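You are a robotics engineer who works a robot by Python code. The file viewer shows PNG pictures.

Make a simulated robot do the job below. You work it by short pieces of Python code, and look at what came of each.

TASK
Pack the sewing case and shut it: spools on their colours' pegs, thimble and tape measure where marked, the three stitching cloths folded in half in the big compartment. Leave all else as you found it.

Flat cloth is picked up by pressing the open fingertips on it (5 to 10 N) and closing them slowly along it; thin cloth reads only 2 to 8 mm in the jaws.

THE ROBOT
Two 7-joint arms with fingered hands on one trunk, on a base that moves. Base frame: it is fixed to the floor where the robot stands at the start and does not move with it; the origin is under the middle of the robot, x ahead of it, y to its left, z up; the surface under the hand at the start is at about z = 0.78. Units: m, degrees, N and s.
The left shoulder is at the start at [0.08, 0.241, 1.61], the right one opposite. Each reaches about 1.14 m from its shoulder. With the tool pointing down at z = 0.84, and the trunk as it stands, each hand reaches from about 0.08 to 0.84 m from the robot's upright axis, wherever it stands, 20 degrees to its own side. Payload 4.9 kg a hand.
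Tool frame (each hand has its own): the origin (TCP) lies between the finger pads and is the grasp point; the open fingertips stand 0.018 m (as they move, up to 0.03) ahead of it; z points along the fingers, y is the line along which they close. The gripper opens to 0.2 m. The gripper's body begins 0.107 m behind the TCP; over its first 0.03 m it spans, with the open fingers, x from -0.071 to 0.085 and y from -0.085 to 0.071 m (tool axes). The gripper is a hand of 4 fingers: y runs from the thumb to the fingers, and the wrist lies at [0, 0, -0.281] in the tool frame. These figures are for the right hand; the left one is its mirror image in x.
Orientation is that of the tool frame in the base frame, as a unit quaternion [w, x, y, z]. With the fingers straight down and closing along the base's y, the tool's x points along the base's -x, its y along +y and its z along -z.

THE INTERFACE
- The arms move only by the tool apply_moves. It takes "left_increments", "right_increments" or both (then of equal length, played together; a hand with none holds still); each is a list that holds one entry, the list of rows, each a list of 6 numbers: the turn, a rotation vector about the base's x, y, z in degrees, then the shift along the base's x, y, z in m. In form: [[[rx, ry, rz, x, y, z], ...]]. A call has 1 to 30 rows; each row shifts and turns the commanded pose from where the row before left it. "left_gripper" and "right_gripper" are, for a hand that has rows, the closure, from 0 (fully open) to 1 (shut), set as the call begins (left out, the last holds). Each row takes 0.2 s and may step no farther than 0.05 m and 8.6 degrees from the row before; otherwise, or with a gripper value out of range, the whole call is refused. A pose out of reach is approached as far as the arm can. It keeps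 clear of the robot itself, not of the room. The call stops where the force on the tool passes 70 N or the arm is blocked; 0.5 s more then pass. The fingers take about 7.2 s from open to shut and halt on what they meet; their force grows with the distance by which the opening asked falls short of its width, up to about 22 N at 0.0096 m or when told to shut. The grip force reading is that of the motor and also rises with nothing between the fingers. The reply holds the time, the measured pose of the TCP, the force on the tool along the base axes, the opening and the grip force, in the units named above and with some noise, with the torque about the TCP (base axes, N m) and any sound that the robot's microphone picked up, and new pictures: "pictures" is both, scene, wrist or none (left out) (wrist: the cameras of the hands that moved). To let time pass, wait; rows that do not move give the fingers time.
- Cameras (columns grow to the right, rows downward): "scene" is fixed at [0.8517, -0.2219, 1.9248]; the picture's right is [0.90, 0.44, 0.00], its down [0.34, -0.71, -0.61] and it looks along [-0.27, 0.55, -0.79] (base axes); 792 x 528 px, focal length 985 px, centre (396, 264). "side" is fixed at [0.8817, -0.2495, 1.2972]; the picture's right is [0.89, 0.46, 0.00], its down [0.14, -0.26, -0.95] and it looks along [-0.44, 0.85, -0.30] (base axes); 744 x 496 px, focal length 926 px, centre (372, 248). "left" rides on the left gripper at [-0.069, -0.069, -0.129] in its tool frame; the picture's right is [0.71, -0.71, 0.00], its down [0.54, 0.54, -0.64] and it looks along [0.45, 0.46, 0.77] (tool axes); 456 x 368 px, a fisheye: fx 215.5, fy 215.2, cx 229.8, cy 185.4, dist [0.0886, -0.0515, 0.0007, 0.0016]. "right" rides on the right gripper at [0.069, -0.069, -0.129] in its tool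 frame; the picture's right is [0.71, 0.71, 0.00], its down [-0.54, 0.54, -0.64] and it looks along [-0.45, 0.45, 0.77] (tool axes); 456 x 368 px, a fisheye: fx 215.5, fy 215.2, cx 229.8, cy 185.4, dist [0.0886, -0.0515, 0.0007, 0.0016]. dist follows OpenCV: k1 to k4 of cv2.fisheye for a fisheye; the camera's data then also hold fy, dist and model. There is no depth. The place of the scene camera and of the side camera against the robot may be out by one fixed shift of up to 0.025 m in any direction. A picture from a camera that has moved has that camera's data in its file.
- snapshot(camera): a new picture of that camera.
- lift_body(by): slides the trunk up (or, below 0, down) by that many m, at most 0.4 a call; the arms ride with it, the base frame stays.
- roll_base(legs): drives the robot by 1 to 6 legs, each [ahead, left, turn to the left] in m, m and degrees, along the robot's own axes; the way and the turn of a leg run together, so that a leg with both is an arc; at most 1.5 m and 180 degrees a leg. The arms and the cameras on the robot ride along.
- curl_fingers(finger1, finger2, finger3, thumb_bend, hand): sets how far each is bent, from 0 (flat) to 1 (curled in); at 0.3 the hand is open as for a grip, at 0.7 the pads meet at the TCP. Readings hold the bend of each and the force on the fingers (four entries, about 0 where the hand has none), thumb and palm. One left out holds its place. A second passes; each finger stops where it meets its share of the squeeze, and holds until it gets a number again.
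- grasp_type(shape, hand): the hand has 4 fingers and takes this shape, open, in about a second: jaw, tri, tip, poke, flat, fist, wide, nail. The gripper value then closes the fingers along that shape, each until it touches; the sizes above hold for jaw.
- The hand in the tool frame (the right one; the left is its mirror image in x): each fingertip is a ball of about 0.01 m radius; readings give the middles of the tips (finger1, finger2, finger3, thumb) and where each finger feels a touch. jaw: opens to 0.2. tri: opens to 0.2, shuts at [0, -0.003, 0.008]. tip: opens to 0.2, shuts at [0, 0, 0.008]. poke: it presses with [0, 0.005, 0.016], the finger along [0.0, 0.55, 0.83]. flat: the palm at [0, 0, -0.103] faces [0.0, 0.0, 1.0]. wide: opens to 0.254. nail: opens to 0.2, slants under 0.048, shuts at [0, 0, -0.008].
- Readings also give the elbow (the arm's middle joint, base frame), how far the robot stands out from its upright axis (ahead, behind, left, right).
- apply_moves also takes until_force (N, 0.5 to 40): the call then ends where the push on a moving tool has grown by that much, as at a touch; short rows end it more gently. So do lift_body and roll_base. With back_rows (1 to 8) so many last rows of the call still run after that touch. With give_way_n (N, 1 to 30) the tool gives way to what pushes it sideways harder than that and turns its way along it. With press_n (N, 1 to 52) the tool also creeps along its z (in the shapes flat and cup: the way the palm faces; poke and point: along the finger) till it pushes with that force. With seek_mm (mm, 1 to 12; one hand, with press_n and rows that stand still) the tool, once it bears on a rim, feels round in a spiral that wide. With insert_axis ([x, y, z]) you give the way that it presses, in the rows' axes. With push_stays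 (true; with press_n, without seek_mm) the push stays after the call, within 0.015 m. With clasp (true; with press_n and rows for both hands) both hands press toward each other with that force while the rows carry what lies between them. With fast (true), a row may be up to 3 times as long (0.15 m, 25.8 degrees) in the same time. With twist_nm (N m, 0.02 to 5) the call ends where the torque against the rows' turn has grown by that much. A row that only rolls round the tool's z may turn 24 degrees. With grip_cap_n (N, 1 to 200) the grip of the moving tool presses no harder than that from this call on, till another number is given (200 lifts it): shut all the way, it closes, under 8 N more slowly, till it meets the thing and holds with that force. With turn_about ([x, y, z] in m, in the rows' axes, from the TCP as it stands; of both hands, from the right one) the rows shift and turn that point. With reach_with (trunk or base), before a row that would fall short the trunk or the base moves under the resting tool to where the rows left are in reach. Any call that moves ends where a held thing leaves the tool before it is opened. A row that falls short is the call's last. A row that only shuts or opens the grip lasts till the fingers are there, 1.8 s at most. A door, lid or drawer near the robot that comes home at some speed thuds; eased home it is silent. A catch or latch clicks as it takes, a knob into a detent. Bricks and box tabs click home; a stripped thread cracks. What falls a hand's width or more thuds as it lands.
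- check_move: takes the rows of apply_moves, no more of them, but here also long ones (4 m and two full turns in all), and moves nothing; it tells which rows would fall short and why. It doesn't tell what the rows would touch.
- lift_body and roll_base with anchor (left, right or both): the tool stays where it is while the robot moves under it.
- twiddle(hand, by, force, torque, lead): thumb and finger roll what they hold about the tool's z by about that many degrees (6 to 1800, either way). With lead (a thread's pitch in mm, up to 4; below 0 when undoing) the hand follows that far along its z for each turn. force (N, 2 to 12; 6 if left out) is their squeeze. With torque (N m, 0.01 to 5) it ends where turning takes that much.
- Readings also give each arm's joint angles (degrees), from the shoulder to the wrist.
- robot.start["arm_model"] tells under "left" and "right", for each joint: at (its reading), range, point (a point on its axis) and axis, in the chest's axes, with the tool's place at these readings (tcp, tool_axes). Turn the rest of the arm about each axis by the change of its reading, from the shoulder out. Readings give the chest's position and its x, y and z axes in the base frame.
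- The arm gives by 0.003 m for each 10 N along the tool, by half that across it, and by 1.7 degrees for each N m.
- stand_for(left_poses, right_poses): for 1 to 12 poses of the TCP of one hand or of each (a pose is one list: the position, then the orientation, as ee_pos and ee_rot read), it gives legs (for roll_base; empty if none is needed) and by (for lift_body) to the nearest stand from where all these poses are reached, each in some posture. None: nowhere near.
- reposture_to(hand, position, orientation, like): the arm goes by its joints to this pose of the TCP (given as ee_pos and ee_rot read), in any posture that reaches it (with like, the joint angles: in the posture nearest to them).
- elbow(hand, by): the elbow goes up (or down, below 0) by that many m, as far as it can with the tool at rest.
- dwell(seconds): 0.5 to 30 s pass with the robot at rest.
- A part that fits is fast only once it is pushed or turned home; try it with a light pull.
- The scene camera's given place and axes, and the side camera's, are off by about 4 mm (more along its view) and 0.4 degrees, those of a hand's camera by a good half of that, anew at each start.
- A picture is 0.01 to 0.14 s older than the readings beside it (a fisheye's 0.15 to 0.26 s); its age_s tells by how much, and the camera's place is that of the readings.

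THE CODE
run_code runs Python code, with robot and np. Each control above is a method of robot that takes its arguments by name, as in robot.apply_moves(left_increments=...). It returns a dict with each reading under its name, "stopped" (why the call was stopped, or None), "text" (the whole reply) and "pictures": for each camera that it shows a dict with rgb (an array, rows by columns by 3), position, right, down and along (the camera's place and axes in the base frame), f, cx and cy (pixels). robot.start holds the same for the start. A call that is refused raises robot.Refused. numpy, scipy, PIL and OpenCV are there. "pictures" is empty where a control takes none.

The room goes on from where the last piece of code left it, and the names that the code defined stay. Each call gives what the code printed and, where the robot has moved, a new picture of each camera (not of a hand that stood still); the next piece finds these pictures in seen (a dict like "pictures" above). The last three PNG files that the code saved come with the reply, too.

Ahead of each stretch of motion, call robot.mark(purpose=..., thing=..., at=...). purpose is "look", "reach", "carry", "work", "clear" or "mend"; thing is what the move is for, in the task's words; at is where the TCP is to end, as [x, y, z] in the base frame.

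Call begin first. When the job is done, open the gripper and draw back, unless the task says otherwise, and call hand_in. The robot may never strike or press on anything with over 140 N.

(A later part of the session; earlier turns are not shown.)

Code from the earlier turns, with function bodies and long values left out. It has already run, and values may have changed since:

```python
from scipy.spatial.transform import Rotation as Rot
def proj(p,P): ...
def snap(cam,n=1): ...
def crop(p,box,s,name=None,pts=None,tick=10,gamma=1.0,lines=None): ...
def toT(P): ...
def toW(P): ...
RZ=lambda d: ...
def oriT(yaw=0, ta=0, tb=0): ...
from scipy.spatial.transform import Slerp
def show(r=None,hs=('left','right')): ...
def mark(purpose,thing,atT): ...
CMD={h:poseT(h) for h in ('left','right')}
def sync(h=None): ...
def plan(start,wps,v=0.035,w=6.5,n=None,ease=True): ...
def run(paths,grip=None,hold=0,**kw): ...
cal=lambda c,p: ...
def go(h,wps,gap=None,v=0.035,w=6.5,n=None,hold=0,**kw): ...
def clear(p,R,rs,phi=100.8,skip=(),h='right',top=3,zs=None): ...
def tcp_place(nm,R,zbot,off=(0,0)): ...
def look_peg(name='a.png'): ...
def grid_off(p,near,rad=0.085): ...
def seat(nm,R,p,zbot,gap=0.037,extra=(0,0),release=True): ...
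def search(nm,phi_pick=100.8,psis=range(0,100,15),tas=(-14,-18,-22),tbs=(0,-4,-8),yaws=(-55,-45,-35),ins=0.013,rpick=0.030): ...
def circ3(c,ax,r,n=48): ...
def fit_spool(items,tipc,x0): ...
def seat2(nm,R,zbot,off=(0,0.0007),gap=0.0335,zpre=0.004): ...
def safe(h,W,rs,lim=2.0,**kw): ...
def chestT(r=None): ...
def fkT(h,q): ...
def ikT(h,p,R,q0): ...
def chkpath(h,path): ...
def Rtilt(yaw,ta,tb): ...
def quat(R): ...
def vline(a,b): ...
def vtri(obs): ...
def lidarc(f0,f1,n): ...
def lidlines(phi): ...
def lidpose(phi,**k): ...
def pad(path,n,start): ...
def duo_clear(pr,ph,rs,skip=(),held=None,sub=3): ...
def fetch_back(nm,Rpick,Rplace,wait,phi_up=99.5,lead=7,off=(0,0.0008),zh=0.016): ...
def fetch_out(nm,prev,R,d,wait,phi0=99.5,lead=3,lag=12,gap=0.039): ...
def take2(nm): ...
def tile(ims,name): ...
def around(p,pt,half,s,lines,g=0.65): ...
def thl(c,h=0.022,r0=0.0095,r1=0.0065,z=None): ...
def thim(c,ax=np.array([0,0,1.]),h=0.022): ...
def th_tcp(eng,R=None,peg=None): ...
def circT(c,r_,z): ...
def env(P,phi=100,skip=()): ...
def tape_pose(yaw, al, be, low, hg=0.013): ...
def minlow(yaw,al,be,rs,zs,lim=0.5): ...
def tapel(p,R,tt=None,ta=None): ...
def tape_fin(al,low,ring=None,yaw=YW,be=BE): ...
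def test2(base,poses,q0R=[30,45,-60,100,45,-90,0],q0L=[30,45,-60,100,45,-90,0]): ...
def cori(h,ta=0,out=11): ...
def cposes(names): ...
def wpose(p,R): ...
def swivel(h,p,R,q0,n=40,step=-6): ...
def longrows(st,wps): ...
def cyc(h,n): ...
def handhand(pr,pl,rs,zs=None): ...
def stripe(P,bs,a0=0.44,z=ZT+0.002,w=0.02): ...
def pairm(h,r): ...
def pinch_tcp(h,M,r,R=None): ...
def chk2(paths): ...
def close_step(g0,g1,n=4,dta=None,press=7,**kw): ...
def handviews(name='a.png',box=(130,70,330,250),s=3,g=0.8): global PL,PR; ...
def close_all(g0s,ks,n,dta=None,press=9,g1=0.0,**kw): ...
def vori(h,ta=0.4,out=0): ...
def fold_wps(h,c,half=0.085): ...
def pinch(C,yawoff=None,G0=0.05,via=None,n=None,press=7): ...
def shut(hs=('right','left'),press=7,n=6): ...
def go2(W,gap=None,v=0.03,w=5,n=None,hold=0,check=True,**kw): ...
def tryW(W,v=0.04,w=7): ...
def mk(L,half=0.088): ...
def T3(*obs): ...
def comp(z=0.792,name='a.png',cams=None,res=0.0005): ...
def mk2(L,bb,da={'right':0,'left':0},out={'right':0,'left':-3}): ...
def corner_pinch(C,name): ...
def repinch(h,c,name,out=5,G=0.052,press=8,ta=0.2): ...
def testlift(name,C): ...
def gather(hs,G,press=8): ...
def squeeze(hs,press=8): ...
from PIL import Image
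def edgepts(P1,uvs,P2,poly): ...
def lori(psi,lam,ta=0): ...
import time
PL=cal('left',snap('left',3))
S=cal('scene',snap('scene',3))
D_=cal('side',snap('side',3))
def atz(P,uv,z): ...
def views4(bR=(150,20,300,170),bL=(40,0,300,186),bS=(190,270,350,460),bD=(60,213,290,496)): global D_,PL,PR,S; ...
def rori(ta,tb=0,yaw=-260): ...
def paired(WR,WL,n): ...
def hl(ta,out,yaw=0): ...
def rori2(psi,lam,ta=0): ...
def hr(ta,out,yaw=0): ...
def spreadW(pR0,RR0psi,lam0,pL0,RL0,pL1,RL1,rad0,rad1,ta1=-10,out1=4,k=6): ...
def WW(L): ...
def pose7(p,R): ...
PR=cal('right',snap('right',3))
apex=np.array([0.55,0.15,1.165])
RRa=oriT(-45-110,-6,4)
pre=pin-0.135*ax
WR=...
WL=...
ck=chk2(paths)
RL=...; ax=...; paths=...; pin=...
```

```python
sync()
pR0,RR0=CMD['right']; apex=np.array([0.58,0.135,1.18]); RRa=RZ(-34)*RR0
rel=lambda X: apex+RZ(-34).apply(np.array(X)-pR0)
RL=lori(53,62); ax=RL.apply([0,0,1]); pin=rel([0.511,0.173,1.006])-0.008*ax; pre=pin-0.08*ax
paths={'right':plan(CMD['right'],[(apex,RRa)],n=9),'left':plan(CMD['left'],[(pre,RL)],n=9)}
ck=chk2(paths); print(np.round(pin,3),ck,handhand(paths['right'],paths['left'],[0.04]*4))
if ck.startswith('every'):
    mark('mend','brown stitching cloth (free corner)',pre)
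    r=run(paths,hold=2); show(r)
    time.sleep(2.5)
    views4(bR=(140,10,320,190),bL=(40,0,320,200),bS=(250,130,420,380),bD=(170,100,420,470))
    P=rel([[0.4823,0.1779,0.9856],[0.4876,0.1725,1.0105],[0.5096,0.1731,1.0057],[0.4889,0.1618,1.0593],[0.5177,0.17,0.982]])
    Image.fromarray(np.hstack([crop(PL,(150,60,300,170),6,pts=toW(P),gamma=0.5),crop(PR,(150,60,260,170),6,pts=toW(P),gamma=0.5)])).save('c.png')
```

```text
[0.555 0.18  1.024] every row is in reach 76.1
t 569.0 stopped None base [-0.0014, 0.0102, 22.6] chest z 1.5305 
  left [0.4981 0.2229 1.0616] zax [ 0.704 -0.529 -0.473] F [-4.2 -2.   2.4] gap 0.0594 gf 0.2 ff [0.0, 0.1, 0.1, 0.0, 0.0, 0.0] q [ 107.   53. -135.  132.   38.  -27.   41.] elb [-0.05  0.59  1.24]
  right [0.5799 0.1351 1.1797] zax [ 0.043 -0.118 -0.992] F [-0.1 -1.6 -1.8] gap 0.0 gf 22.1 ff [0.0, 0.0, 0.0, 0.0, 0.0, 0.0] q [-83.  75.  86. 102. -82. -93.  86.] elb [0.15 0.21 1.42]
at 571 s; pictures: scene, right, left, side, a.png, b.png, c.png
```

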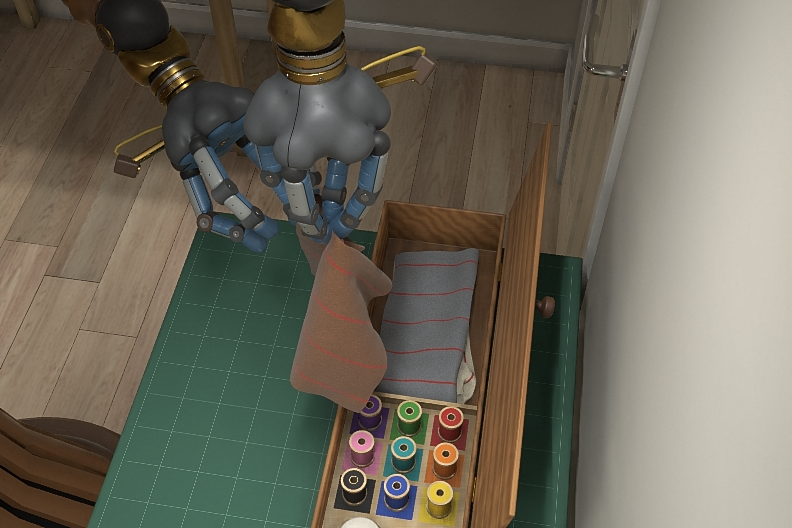

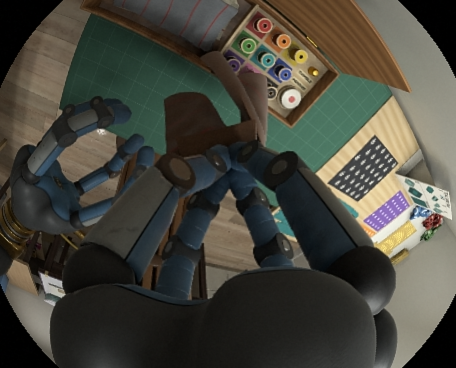

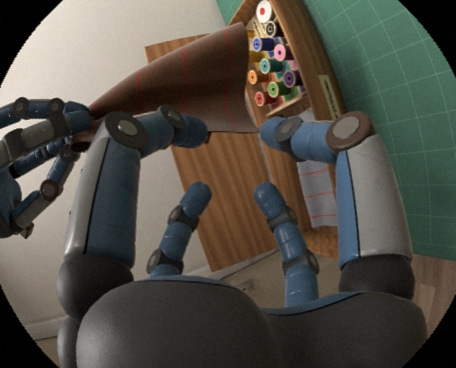

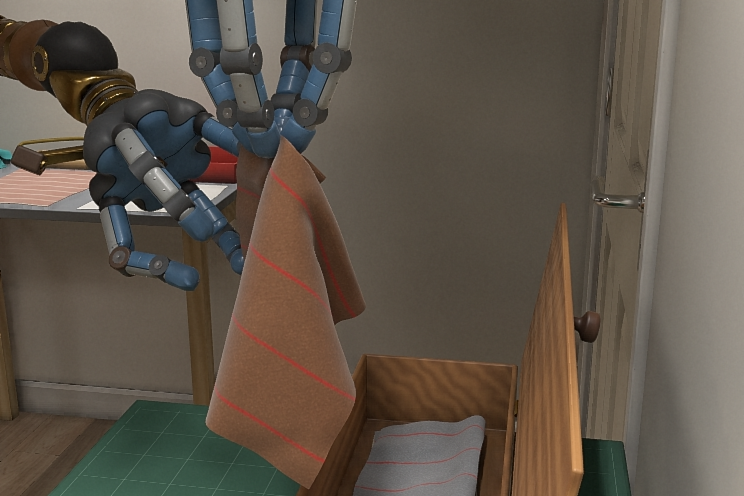

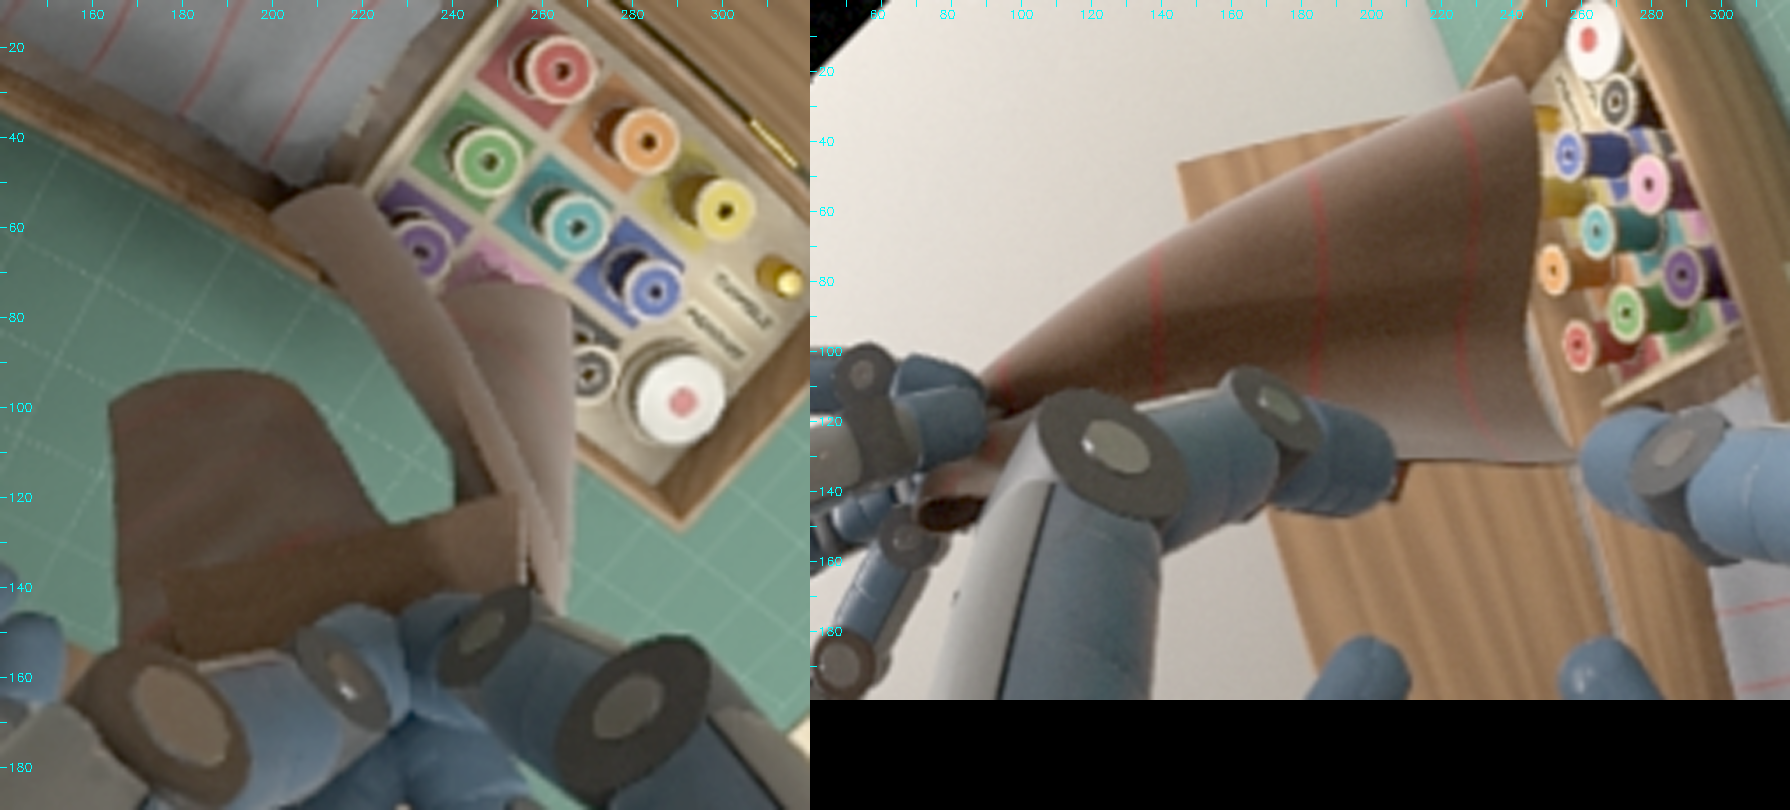

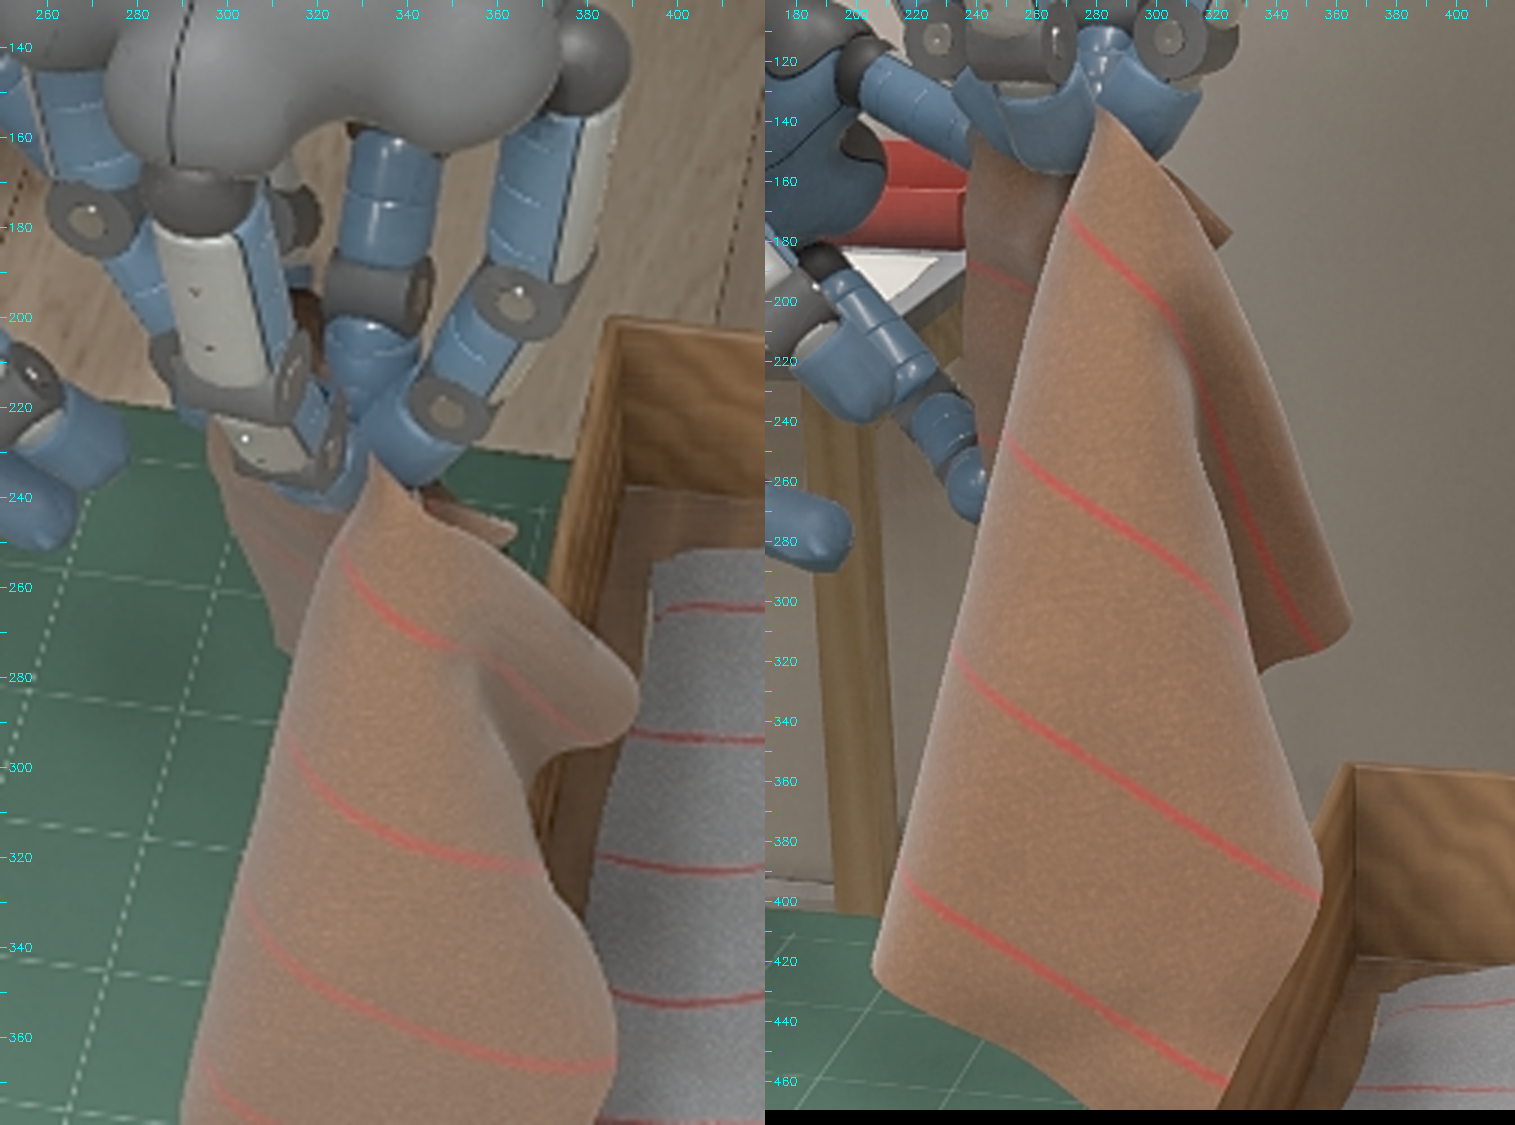

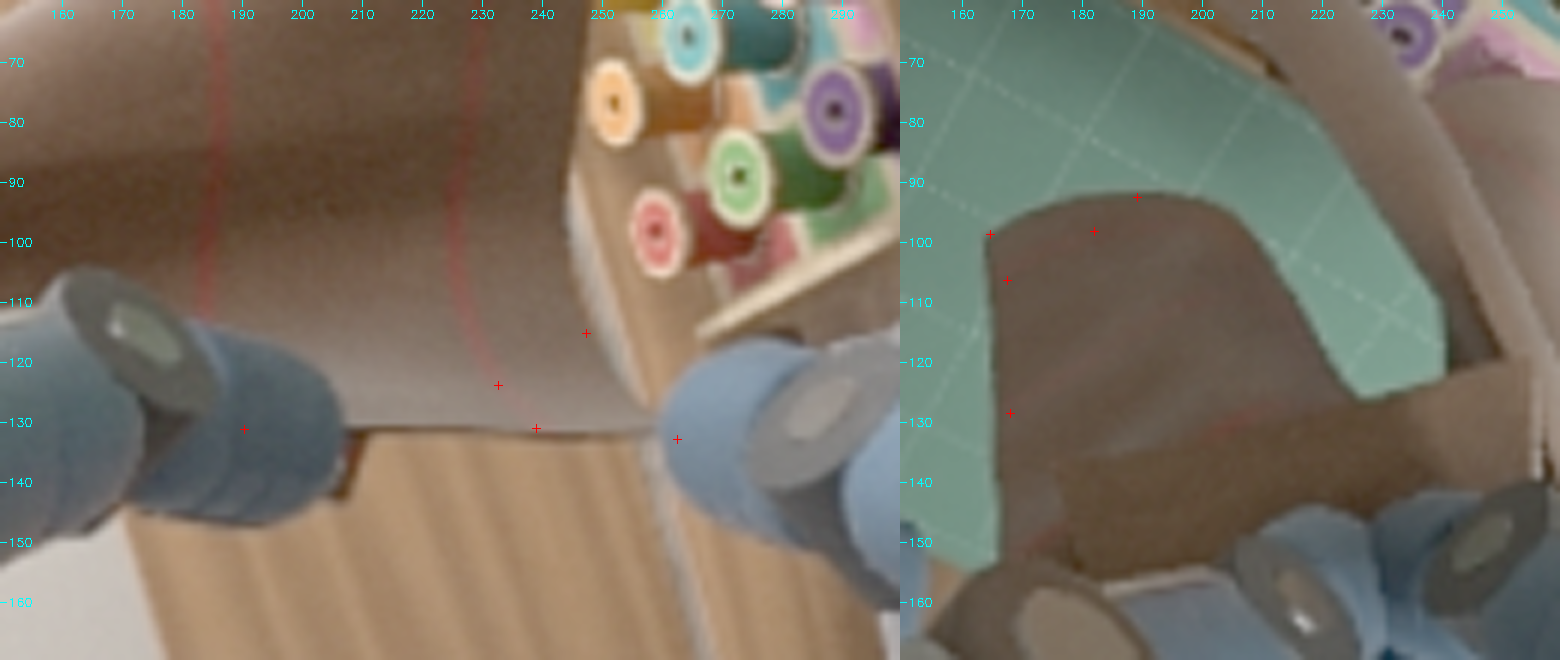

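```python
import inspect, time
show()
views4(bR=(100,0,356,200),bL=(40,0,300,186),bS=(150,200,400,500),bD=(20,100,320,496))
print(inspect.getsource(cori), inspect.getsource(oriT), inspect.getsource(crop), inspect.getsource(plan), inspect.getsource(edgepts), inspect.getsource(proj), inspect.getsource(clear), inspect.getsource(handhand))
for P,nm in ((PR,'PR'),(PL,'PL'),(S,'S'),(D_,'D')):
    print(nm, proj(P,toW(pin)))
```

```text
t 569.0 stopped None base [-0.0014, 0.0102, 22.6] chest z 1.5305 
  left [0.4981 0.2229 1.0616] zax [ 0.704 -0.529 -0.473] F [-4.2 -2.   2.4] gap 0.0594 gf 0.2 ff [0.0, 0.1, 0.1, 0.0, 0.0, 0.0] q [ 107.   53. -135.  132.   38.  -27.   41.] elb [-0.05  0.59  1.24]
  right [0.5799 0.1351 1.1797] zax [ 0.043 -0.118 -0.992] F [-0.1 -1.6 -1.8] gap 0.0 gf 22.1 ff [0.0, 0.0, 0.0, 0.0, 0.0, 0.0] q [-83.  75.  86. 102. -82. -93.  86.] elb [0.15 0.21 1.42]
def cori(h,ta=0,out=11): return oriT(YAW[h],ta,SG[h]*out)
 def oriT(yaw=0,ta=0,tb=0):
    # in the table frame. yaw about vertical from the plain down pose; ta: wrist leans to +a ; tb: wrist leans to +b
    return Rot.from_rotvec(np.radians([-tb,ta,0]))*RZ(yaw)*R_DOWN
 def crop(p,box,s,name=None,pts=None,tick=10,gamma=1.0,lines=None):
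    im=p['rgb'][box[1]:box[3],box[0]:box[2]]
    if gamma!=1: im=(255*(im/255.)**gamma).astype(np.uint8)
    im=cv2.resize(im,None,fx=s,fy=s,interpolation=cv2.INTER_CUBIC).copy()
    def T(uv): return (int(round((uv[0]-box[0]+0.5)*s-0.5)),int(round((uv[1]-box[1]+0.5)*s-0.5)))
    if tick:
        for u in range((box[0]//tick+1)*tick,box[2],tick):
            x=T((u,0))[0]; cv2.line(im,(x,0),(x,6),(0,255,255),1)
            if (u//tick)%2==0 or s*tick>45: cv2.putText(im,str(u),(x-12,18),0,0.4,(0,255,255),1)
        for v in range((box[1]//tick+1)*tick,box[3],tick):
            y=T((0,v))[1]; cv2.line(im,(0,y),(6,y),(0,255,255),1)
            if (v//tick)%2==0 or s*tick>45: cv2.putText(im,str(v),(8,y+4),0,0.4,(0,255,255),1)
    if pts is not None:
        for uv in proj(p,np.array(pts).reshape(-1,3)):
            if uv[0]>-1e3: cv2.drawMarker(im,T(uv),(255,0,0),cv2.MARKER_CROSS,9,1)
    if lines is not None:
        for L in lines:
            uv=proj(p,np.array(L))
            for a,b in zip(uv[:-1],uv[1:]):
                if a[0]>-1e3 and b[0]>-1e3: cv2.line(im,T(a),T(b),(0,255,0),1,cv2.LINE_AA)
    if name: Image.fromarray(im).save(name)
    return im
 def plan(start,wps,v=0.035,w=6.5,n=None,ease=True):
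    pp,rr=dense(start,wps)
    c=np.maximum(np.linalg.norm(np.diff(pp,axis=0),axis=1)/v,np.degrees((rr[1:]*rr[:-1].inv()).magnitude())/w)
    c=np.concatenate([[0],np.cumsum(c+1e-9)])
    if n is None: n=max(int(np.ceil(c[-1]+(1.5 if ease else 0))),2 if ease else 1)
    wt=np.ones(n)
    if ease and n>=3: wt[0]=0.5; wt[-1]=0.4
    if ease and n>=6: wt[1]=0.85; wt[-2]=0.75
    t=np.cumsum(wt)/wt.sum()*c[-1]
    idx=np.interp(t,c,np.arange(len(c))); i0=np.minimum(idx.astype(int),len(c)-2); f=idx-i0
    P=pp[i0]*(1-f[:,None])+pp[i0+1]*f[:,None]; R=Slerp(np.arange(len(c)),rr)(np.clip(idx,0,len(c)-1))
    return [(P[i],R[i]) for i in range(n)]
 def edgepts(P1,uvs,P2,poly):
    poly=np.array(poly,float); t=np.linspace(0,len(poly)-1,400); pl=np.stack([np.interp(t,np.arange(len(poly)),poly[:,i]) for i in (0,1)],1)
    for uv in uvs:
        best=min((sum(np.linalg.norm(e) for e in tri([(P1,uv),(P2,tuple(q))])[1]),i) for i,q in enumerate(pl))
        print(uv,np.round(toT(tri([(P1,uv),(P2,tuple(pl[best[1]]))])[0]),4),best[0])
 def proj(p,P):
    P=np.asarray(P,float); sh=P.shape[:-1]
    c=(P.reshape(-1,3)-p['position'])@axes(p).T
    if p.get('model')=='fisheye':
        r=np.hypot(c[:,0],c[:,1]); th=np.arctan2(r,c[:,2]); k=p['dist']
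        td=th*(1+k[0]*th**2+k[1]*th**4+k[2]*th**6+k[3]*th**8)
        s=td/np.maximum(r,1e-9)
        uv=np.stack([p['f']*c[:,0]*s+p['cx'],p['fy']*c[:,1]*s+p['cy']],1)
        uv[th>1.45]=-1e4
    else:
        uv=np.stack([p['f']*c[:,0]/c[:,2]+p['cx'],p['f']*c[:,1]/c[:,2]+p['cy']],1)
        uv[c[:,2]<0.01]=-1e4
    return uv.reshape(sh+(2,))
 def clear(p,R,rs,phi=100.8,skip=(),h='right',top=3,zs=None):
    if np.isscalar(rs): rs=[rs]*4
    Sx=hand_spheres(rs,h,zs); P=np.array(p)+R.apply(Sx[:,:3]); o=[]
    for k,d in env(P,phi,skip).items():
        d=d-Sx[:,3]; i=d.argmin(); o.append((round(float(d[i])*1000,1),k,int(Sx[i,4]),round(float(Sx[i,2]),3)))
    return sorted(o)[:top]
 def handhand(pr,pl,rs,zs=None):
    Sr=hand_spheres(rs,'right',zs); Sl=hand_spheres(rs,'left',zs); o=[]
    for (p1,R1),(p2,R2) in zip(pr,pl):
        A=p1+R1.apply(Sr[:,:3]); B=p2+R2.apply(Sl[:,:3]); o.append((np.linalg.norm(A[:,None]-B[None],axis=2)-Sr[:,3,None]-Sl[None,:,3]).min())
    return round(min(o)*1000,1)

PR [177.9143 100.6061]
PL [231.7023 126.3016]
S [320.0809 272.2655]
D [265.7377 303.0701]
at 571 s; pictures: none, as the robot has not moved
```

View /tmp/a.png

```text
The path /tmp/a.png does not exist. Please provide a valid path.
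```

```python
import os; print(os.getcwd())
def H(ims):
    h=max(i.shape[0] for i in ims); return np.hstack([np.pad(i,((0,h-i.shape[0]),(0,0),(0,0))) for i in ims])
Image.fromarray(H([crop(PR,(100,0,356,200),3.5,gamma=0.6,pts=[toW(pin)]),crop(PL,(100,0,356,220),3.2,gamma=0.6,pts=[toW(pin)])])).save('c1.png')
Image.fromarray(H([crop(S,(150,160,420,500),2.6,gamma=0.7,pts=[toW(pin)]),crop(D_,(60,60,380,496),2,gamma=0.7,pts=[toW(pin)])])).save('c2.png')
```

```text
/workdir/runs/start0
at 571 s; pictures: c1.png, c2.png
```

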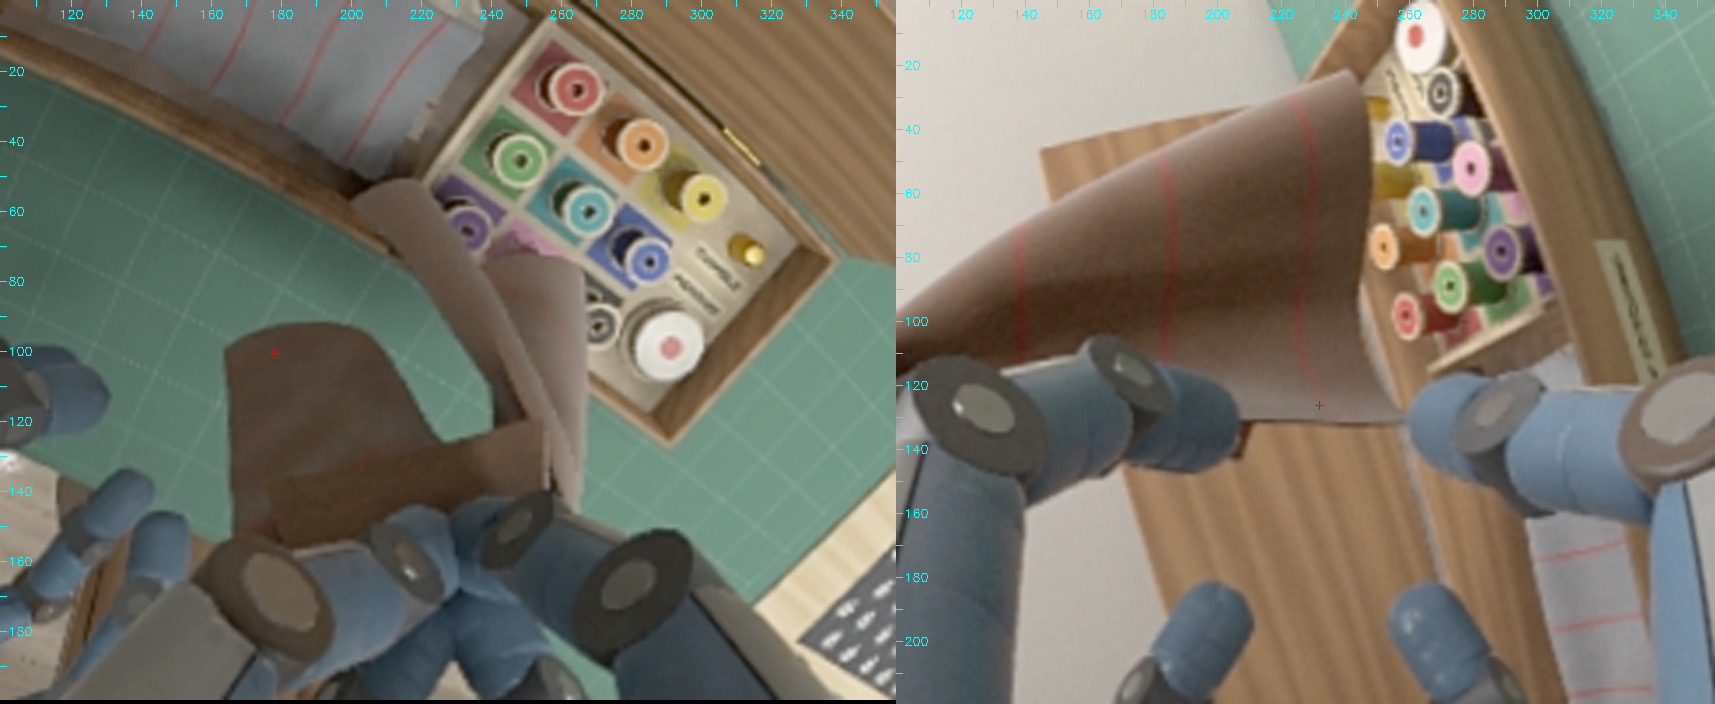

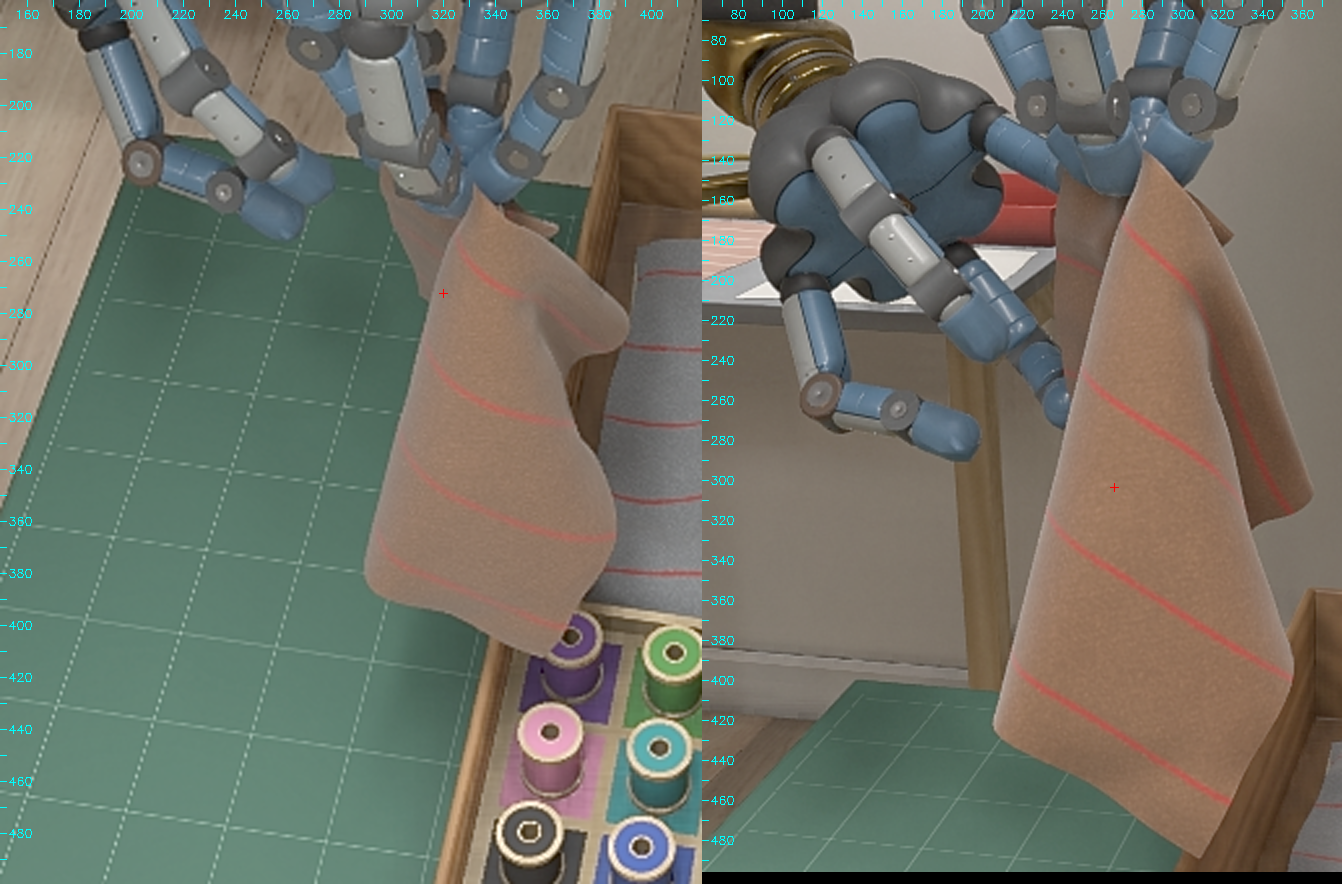

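```python
sync()
path=plan(CMD['left'],[(pin,RL)],n=8)
print(chk2({'left':path}))
mark('mend','brown stitching cloth: take its free corner with the left hand',pin)
r=go('left',[(pin,RL)],n=8)
time.sleep(0.5)
PR=cal('right',snap('right',3)); PL=cal('left',snap('left',3))
Image.fromarray(H([crop(PR,(100,20,300,190),4,gamma=0.6),crop(PL,(130,60,330,230),4,gamma=0.6)])).save('c1.png')
```

```text
every row is in reach
t 572.8 stopped None base [-0.0014, 0.0102, 22.6] chest z 1.5307 
  left [0.554  0.179  1.0235] zax [ 0.707 -0.531 -0.466] F [-3.3 -2.8  1.1] gap 0.0594 gf 0.1 ff [0.1, 0.0, 0.0, 0.1, 0.0, 0.0] q [  95.   48. -132.  123.   26.  -25.   54.] elb [0.02 0.57 1.21]
   err [-0.5 -0.6 -0.3]
at 573 s; pictures: scene, left, side, c1.png
```

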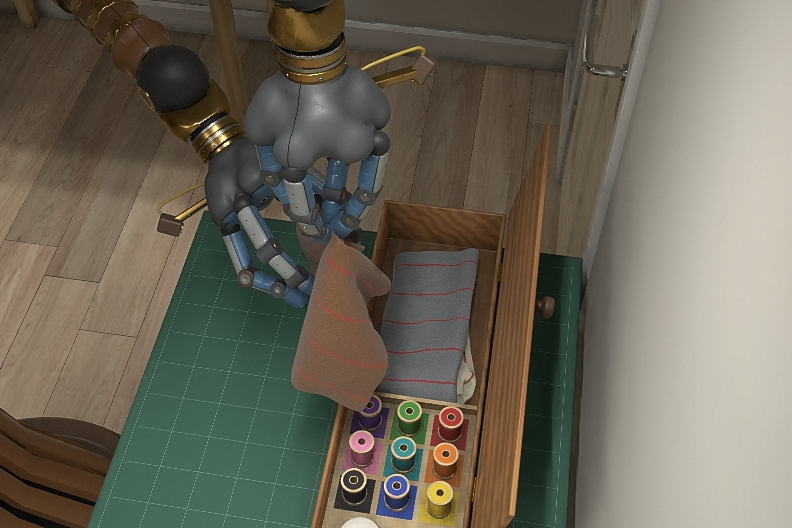

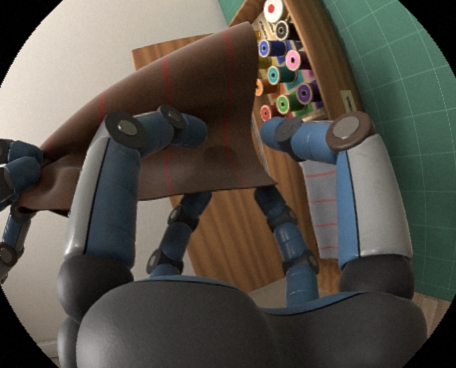

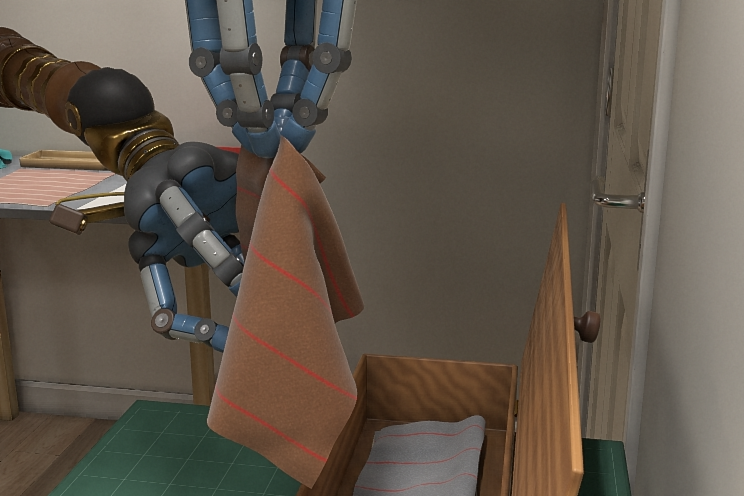

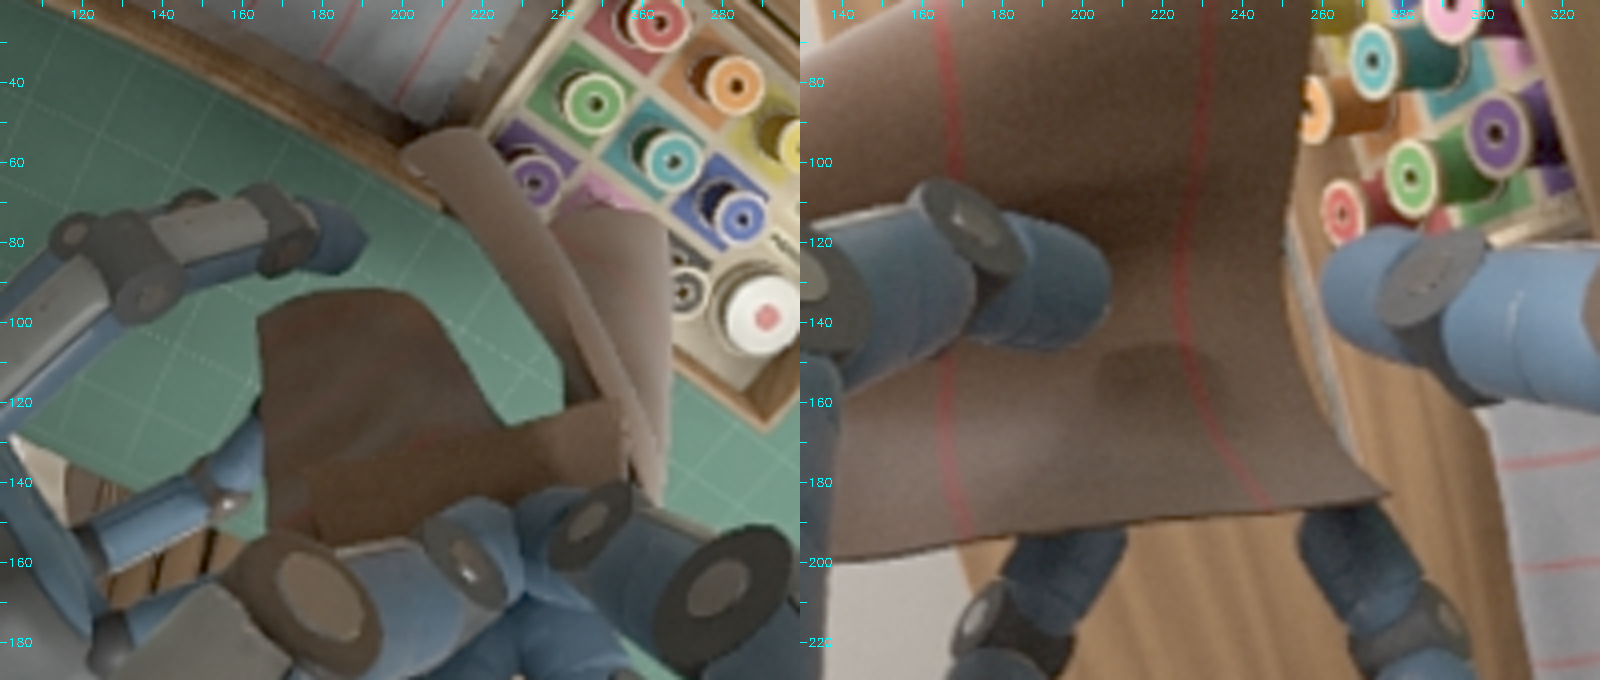

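```python
r=run({'left':[CMD['left']]*2},{'left':0.0},hold=10,grip_cap_n=200); show(r)
PR=cal('right',snap('right',3)); PL=cal('left',snap('left',3))
Image.fromarray(H([crop(PR,(100,20,300,190),4,gamma=0.6),crop(PL,(130,60,330,230),4,gamma=0.6)])).save('c1.png')
```

```text
t 578.2 stopped None base [-0.0014, 0.0102, 22.6] chest z 1.5307 
  left [0.5545 0.1789 1.0236] zax [ 0.707 -0.531 -0.466] F [-2.9 -2.8  1.9] gap 0.0 gf 22.0 ff [0.0, 0.1, 0.0, 0.0, 0.0, 0.1] q [  95.   48. -132.  123.   26.  -25.   54.] elb [0.03 0.57 1.21]
  right [0.5802 0.1352 1.1794] zax [ 0.042 -0.118 -0.992] F [-0.7 -1.3 -1.9] gap 0.0 gf 22.1 ff [0.0, 0.0, 0.0, 0.1, 0.0, 0.1] q [-83.  75.  86. 102. -82. -93.  86.] elb [0.15 0.21 1.42]
at 581 s; pictures: scene, left, side, c1.png
```

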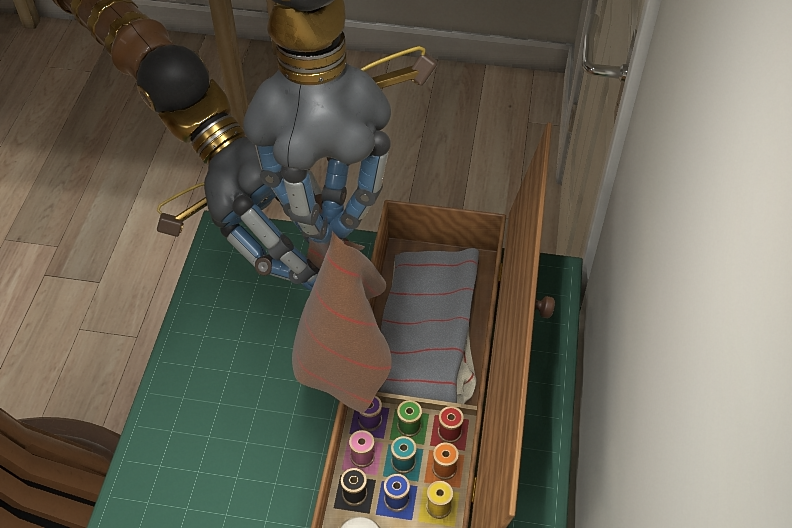

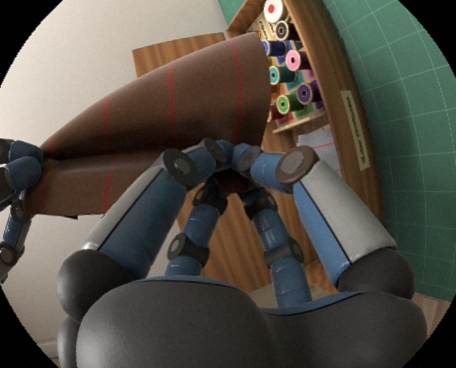

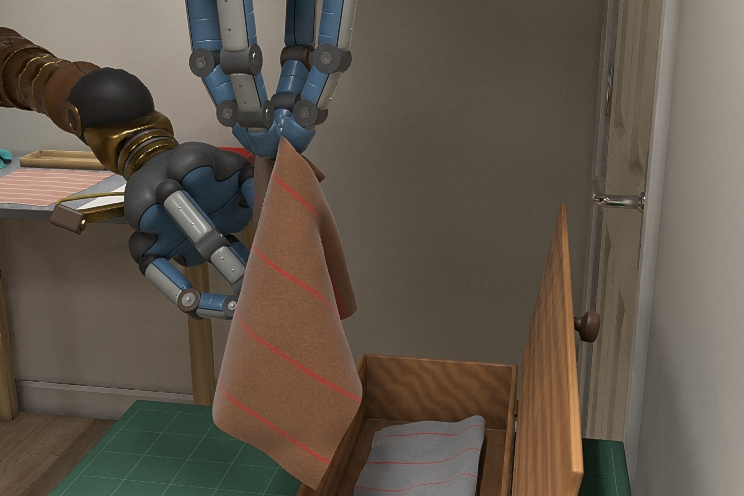

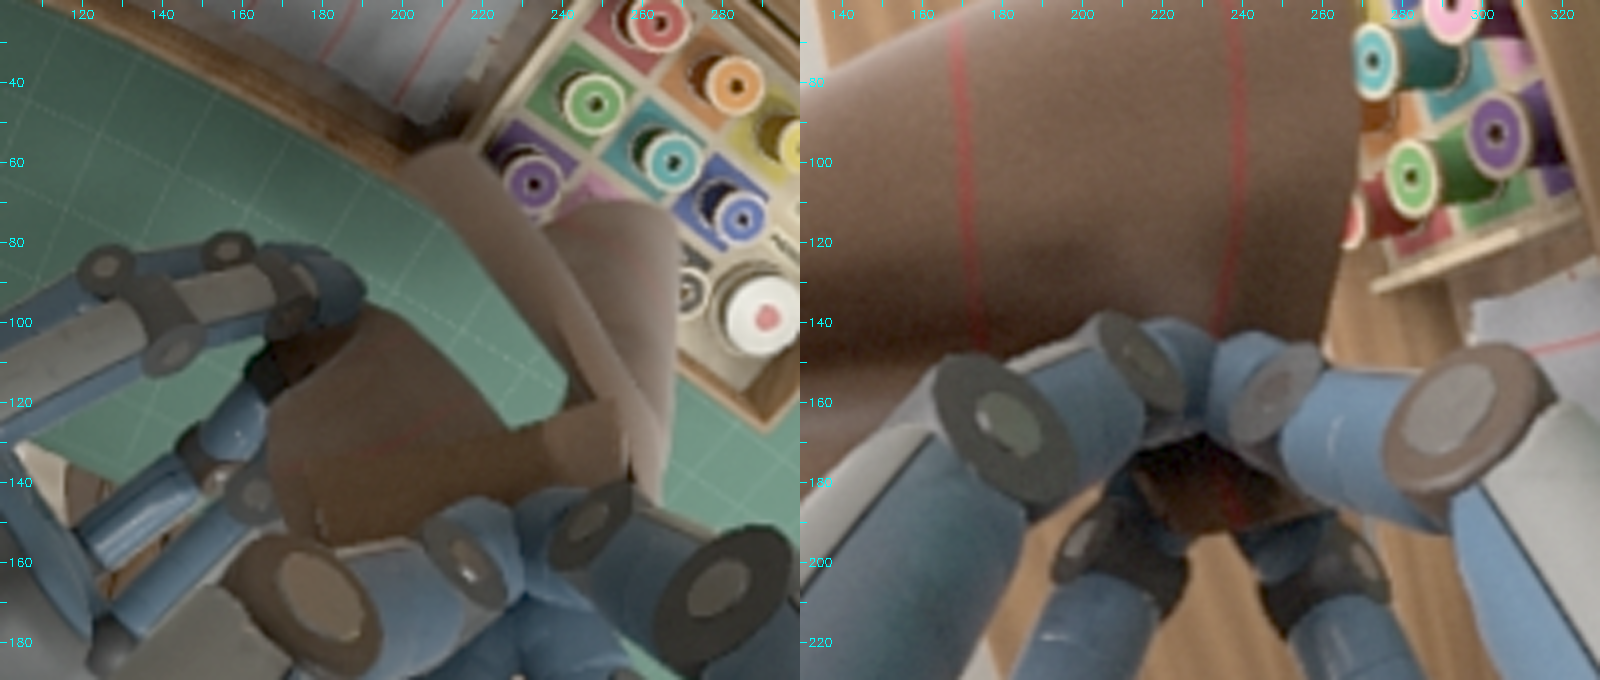

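```python
sync()
pL0,RL0=CMD['left']; pR0,RR0=CMD['right']
def swing(pL1,RL1,rel1,RR1,k=6):
    rel0=pR0-pL0; r0=np.linalg.norm(rel0); r1=np.linalg.norm(rel1); WR=[];WL=[]
    for s in np.linspace(0,1,k+1)[1:]:
        pl=pL0+(pL1-pL0)*np.array([s,s,s])
        d=rel0/r0*(1-s)+rel1/r1*s; d/=np.linalg.norm(d)
        WL.append((pl,Slerp([0,1],Rot.concatenate([RL0,RL1]))(s)))
        WR.append((pl+d*(r0+(r1-r0)*min(1,s*1.6)),Slerp([0,1],Rot.concatenate([RR0,RR1]))(s)))
    return WR,WL
for pL1,RL1,rel1,RR1 in [
 (np.array([0.610,0.27,1.20]),hl(-6,0,3),np.array([-0.03,-0.13,0.025]),rori2(70,35)),
 (np.array([0.610,0.27,1.20]),hl(-6,5,3),np.array([-0.03,-0.13,0.025]),rori2(70,45)),
 (np.array([0.620,0.30,1.20]),hl(-6,5,3),np.array([-0.03,-0.13,0.02]),rori2(64,45)),
 (np.array([0.620,0.30,1.20]),hl(-6,-8,3),np.array([-0.04,-0.13,0.0]),rori2(64,55))]:
    WR,WL=swing(pL1,RL1,rel1,RR1); P=paired(WR,WL,22)
    print(chk2(P), handhand(P['right'],P['left'],[0.012]*4), [np.round(np.linalg.norm(a[0]-b[0]),3) for a,b in zip(P['right'],P['left'])][::4])
```

```text
every row is in reach 7.5 [np.float64(0.163), np.float64(0.154), np.float64(0.145), np.float64(0.137), np.float64(0.136), np.float64(0.136)]
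every row is in reach 17.4 [np.float64(0.163), np.float64(0.154), np.float64(0.145), np.float64(0.137), np.float64(0.136), np.float64(0.136)]
every row is in reach 22.8 [np.float64(0.163), np.float64(0.154), np.float64(0.145), np.float64(0.137), np.float64(0.135), np.float64(0.135)]
every row is in reach 5.2 [np.float64(0.163), np.float64(0.155), np.float64(0.145), np.float64(0.138), np.float64(0.136), np.float64(0.136)]
at 586 s; pictures: scene, side
```

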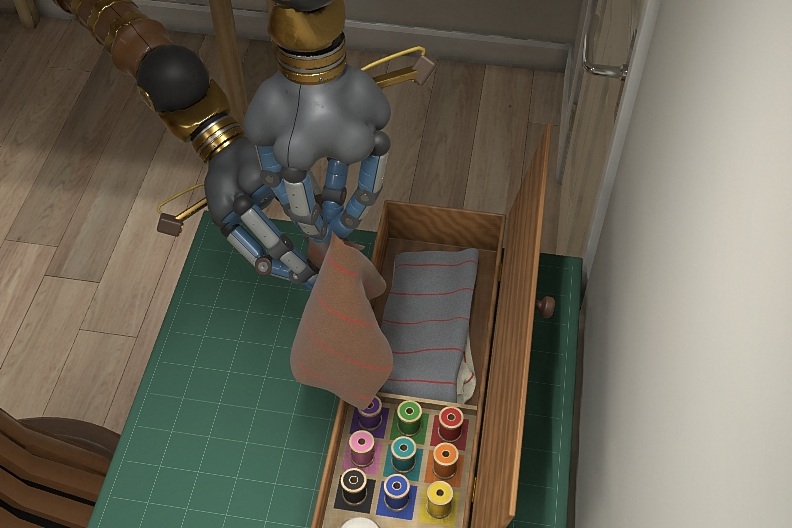

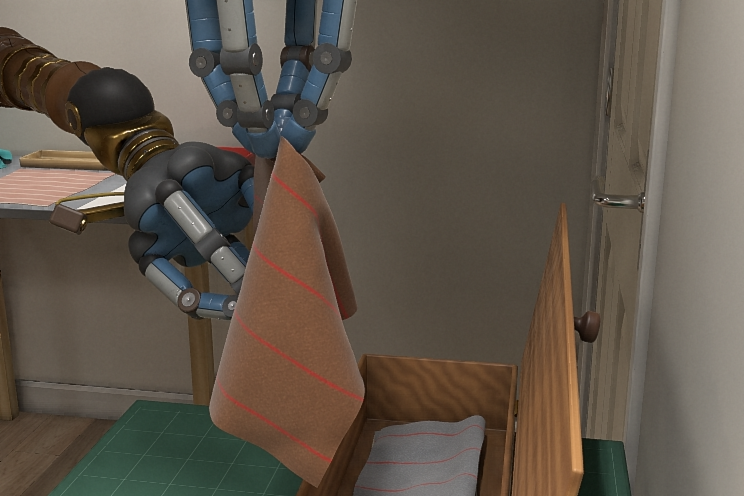

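```python
pL1,RL1,rel1,RR1=(np.array([0.620,0.30,1.20]),hl(-6,5,3),np.array([-0.03,-0.13,0.015]),rori2(64,47))
WR,WL=swing(pL1,RL1,rel1,RR1); P=paired(WR,WL,22)
ck=chk2(P); print(ck, handhand(P['right'],P['left'],[0.012]*4)); assert ck.startswith('every')
mark('mend','brown stitching cloth: raise its left corner so the right hand can take the other corner',pL1)
r=run(P); show(r)
time.sleep(1.0)
views4(bR=(100,0,356,220),bL=(100,0,356,220),bS=(200,60,480,400),bD=(150,40,500,496))
Image.open('a.png').save('c1.png'); Image.open('b.png').save('c2.png')
```

```text
every row is in reach 22.5
t 594.4 stopped None base [-0.0014, 0.0103, 22.6] chest z 1.5296 
  left [0.6207 0.3009 1.1995] zax [ 0.105 -0.089 -0.99 ] F [-0.  -1.6 -1.1] gap 0.0 gf 22.0 ff [0.1, 0.0, 0.0, 0.0, 0.0, 0.1] q [  50.  107. -110.  114.   96.  -58.   12.] elb [0.32 0.6  1.64]
  right [0.5896 0.1694 1.2148] zax [ 0.653  0.32  -0.687] F [ 0.8 -1.2 -0.5] gap 0.0 gf 21.7 ff [0.1, 0.1, 0.1, 0.0, 0.0, 0.0] q [-104.   47.   85.  130.  -31.  -80.   14.] elb [0.03 0.1  1.23]
at 600 s; pictures: scene, right, left, side
```

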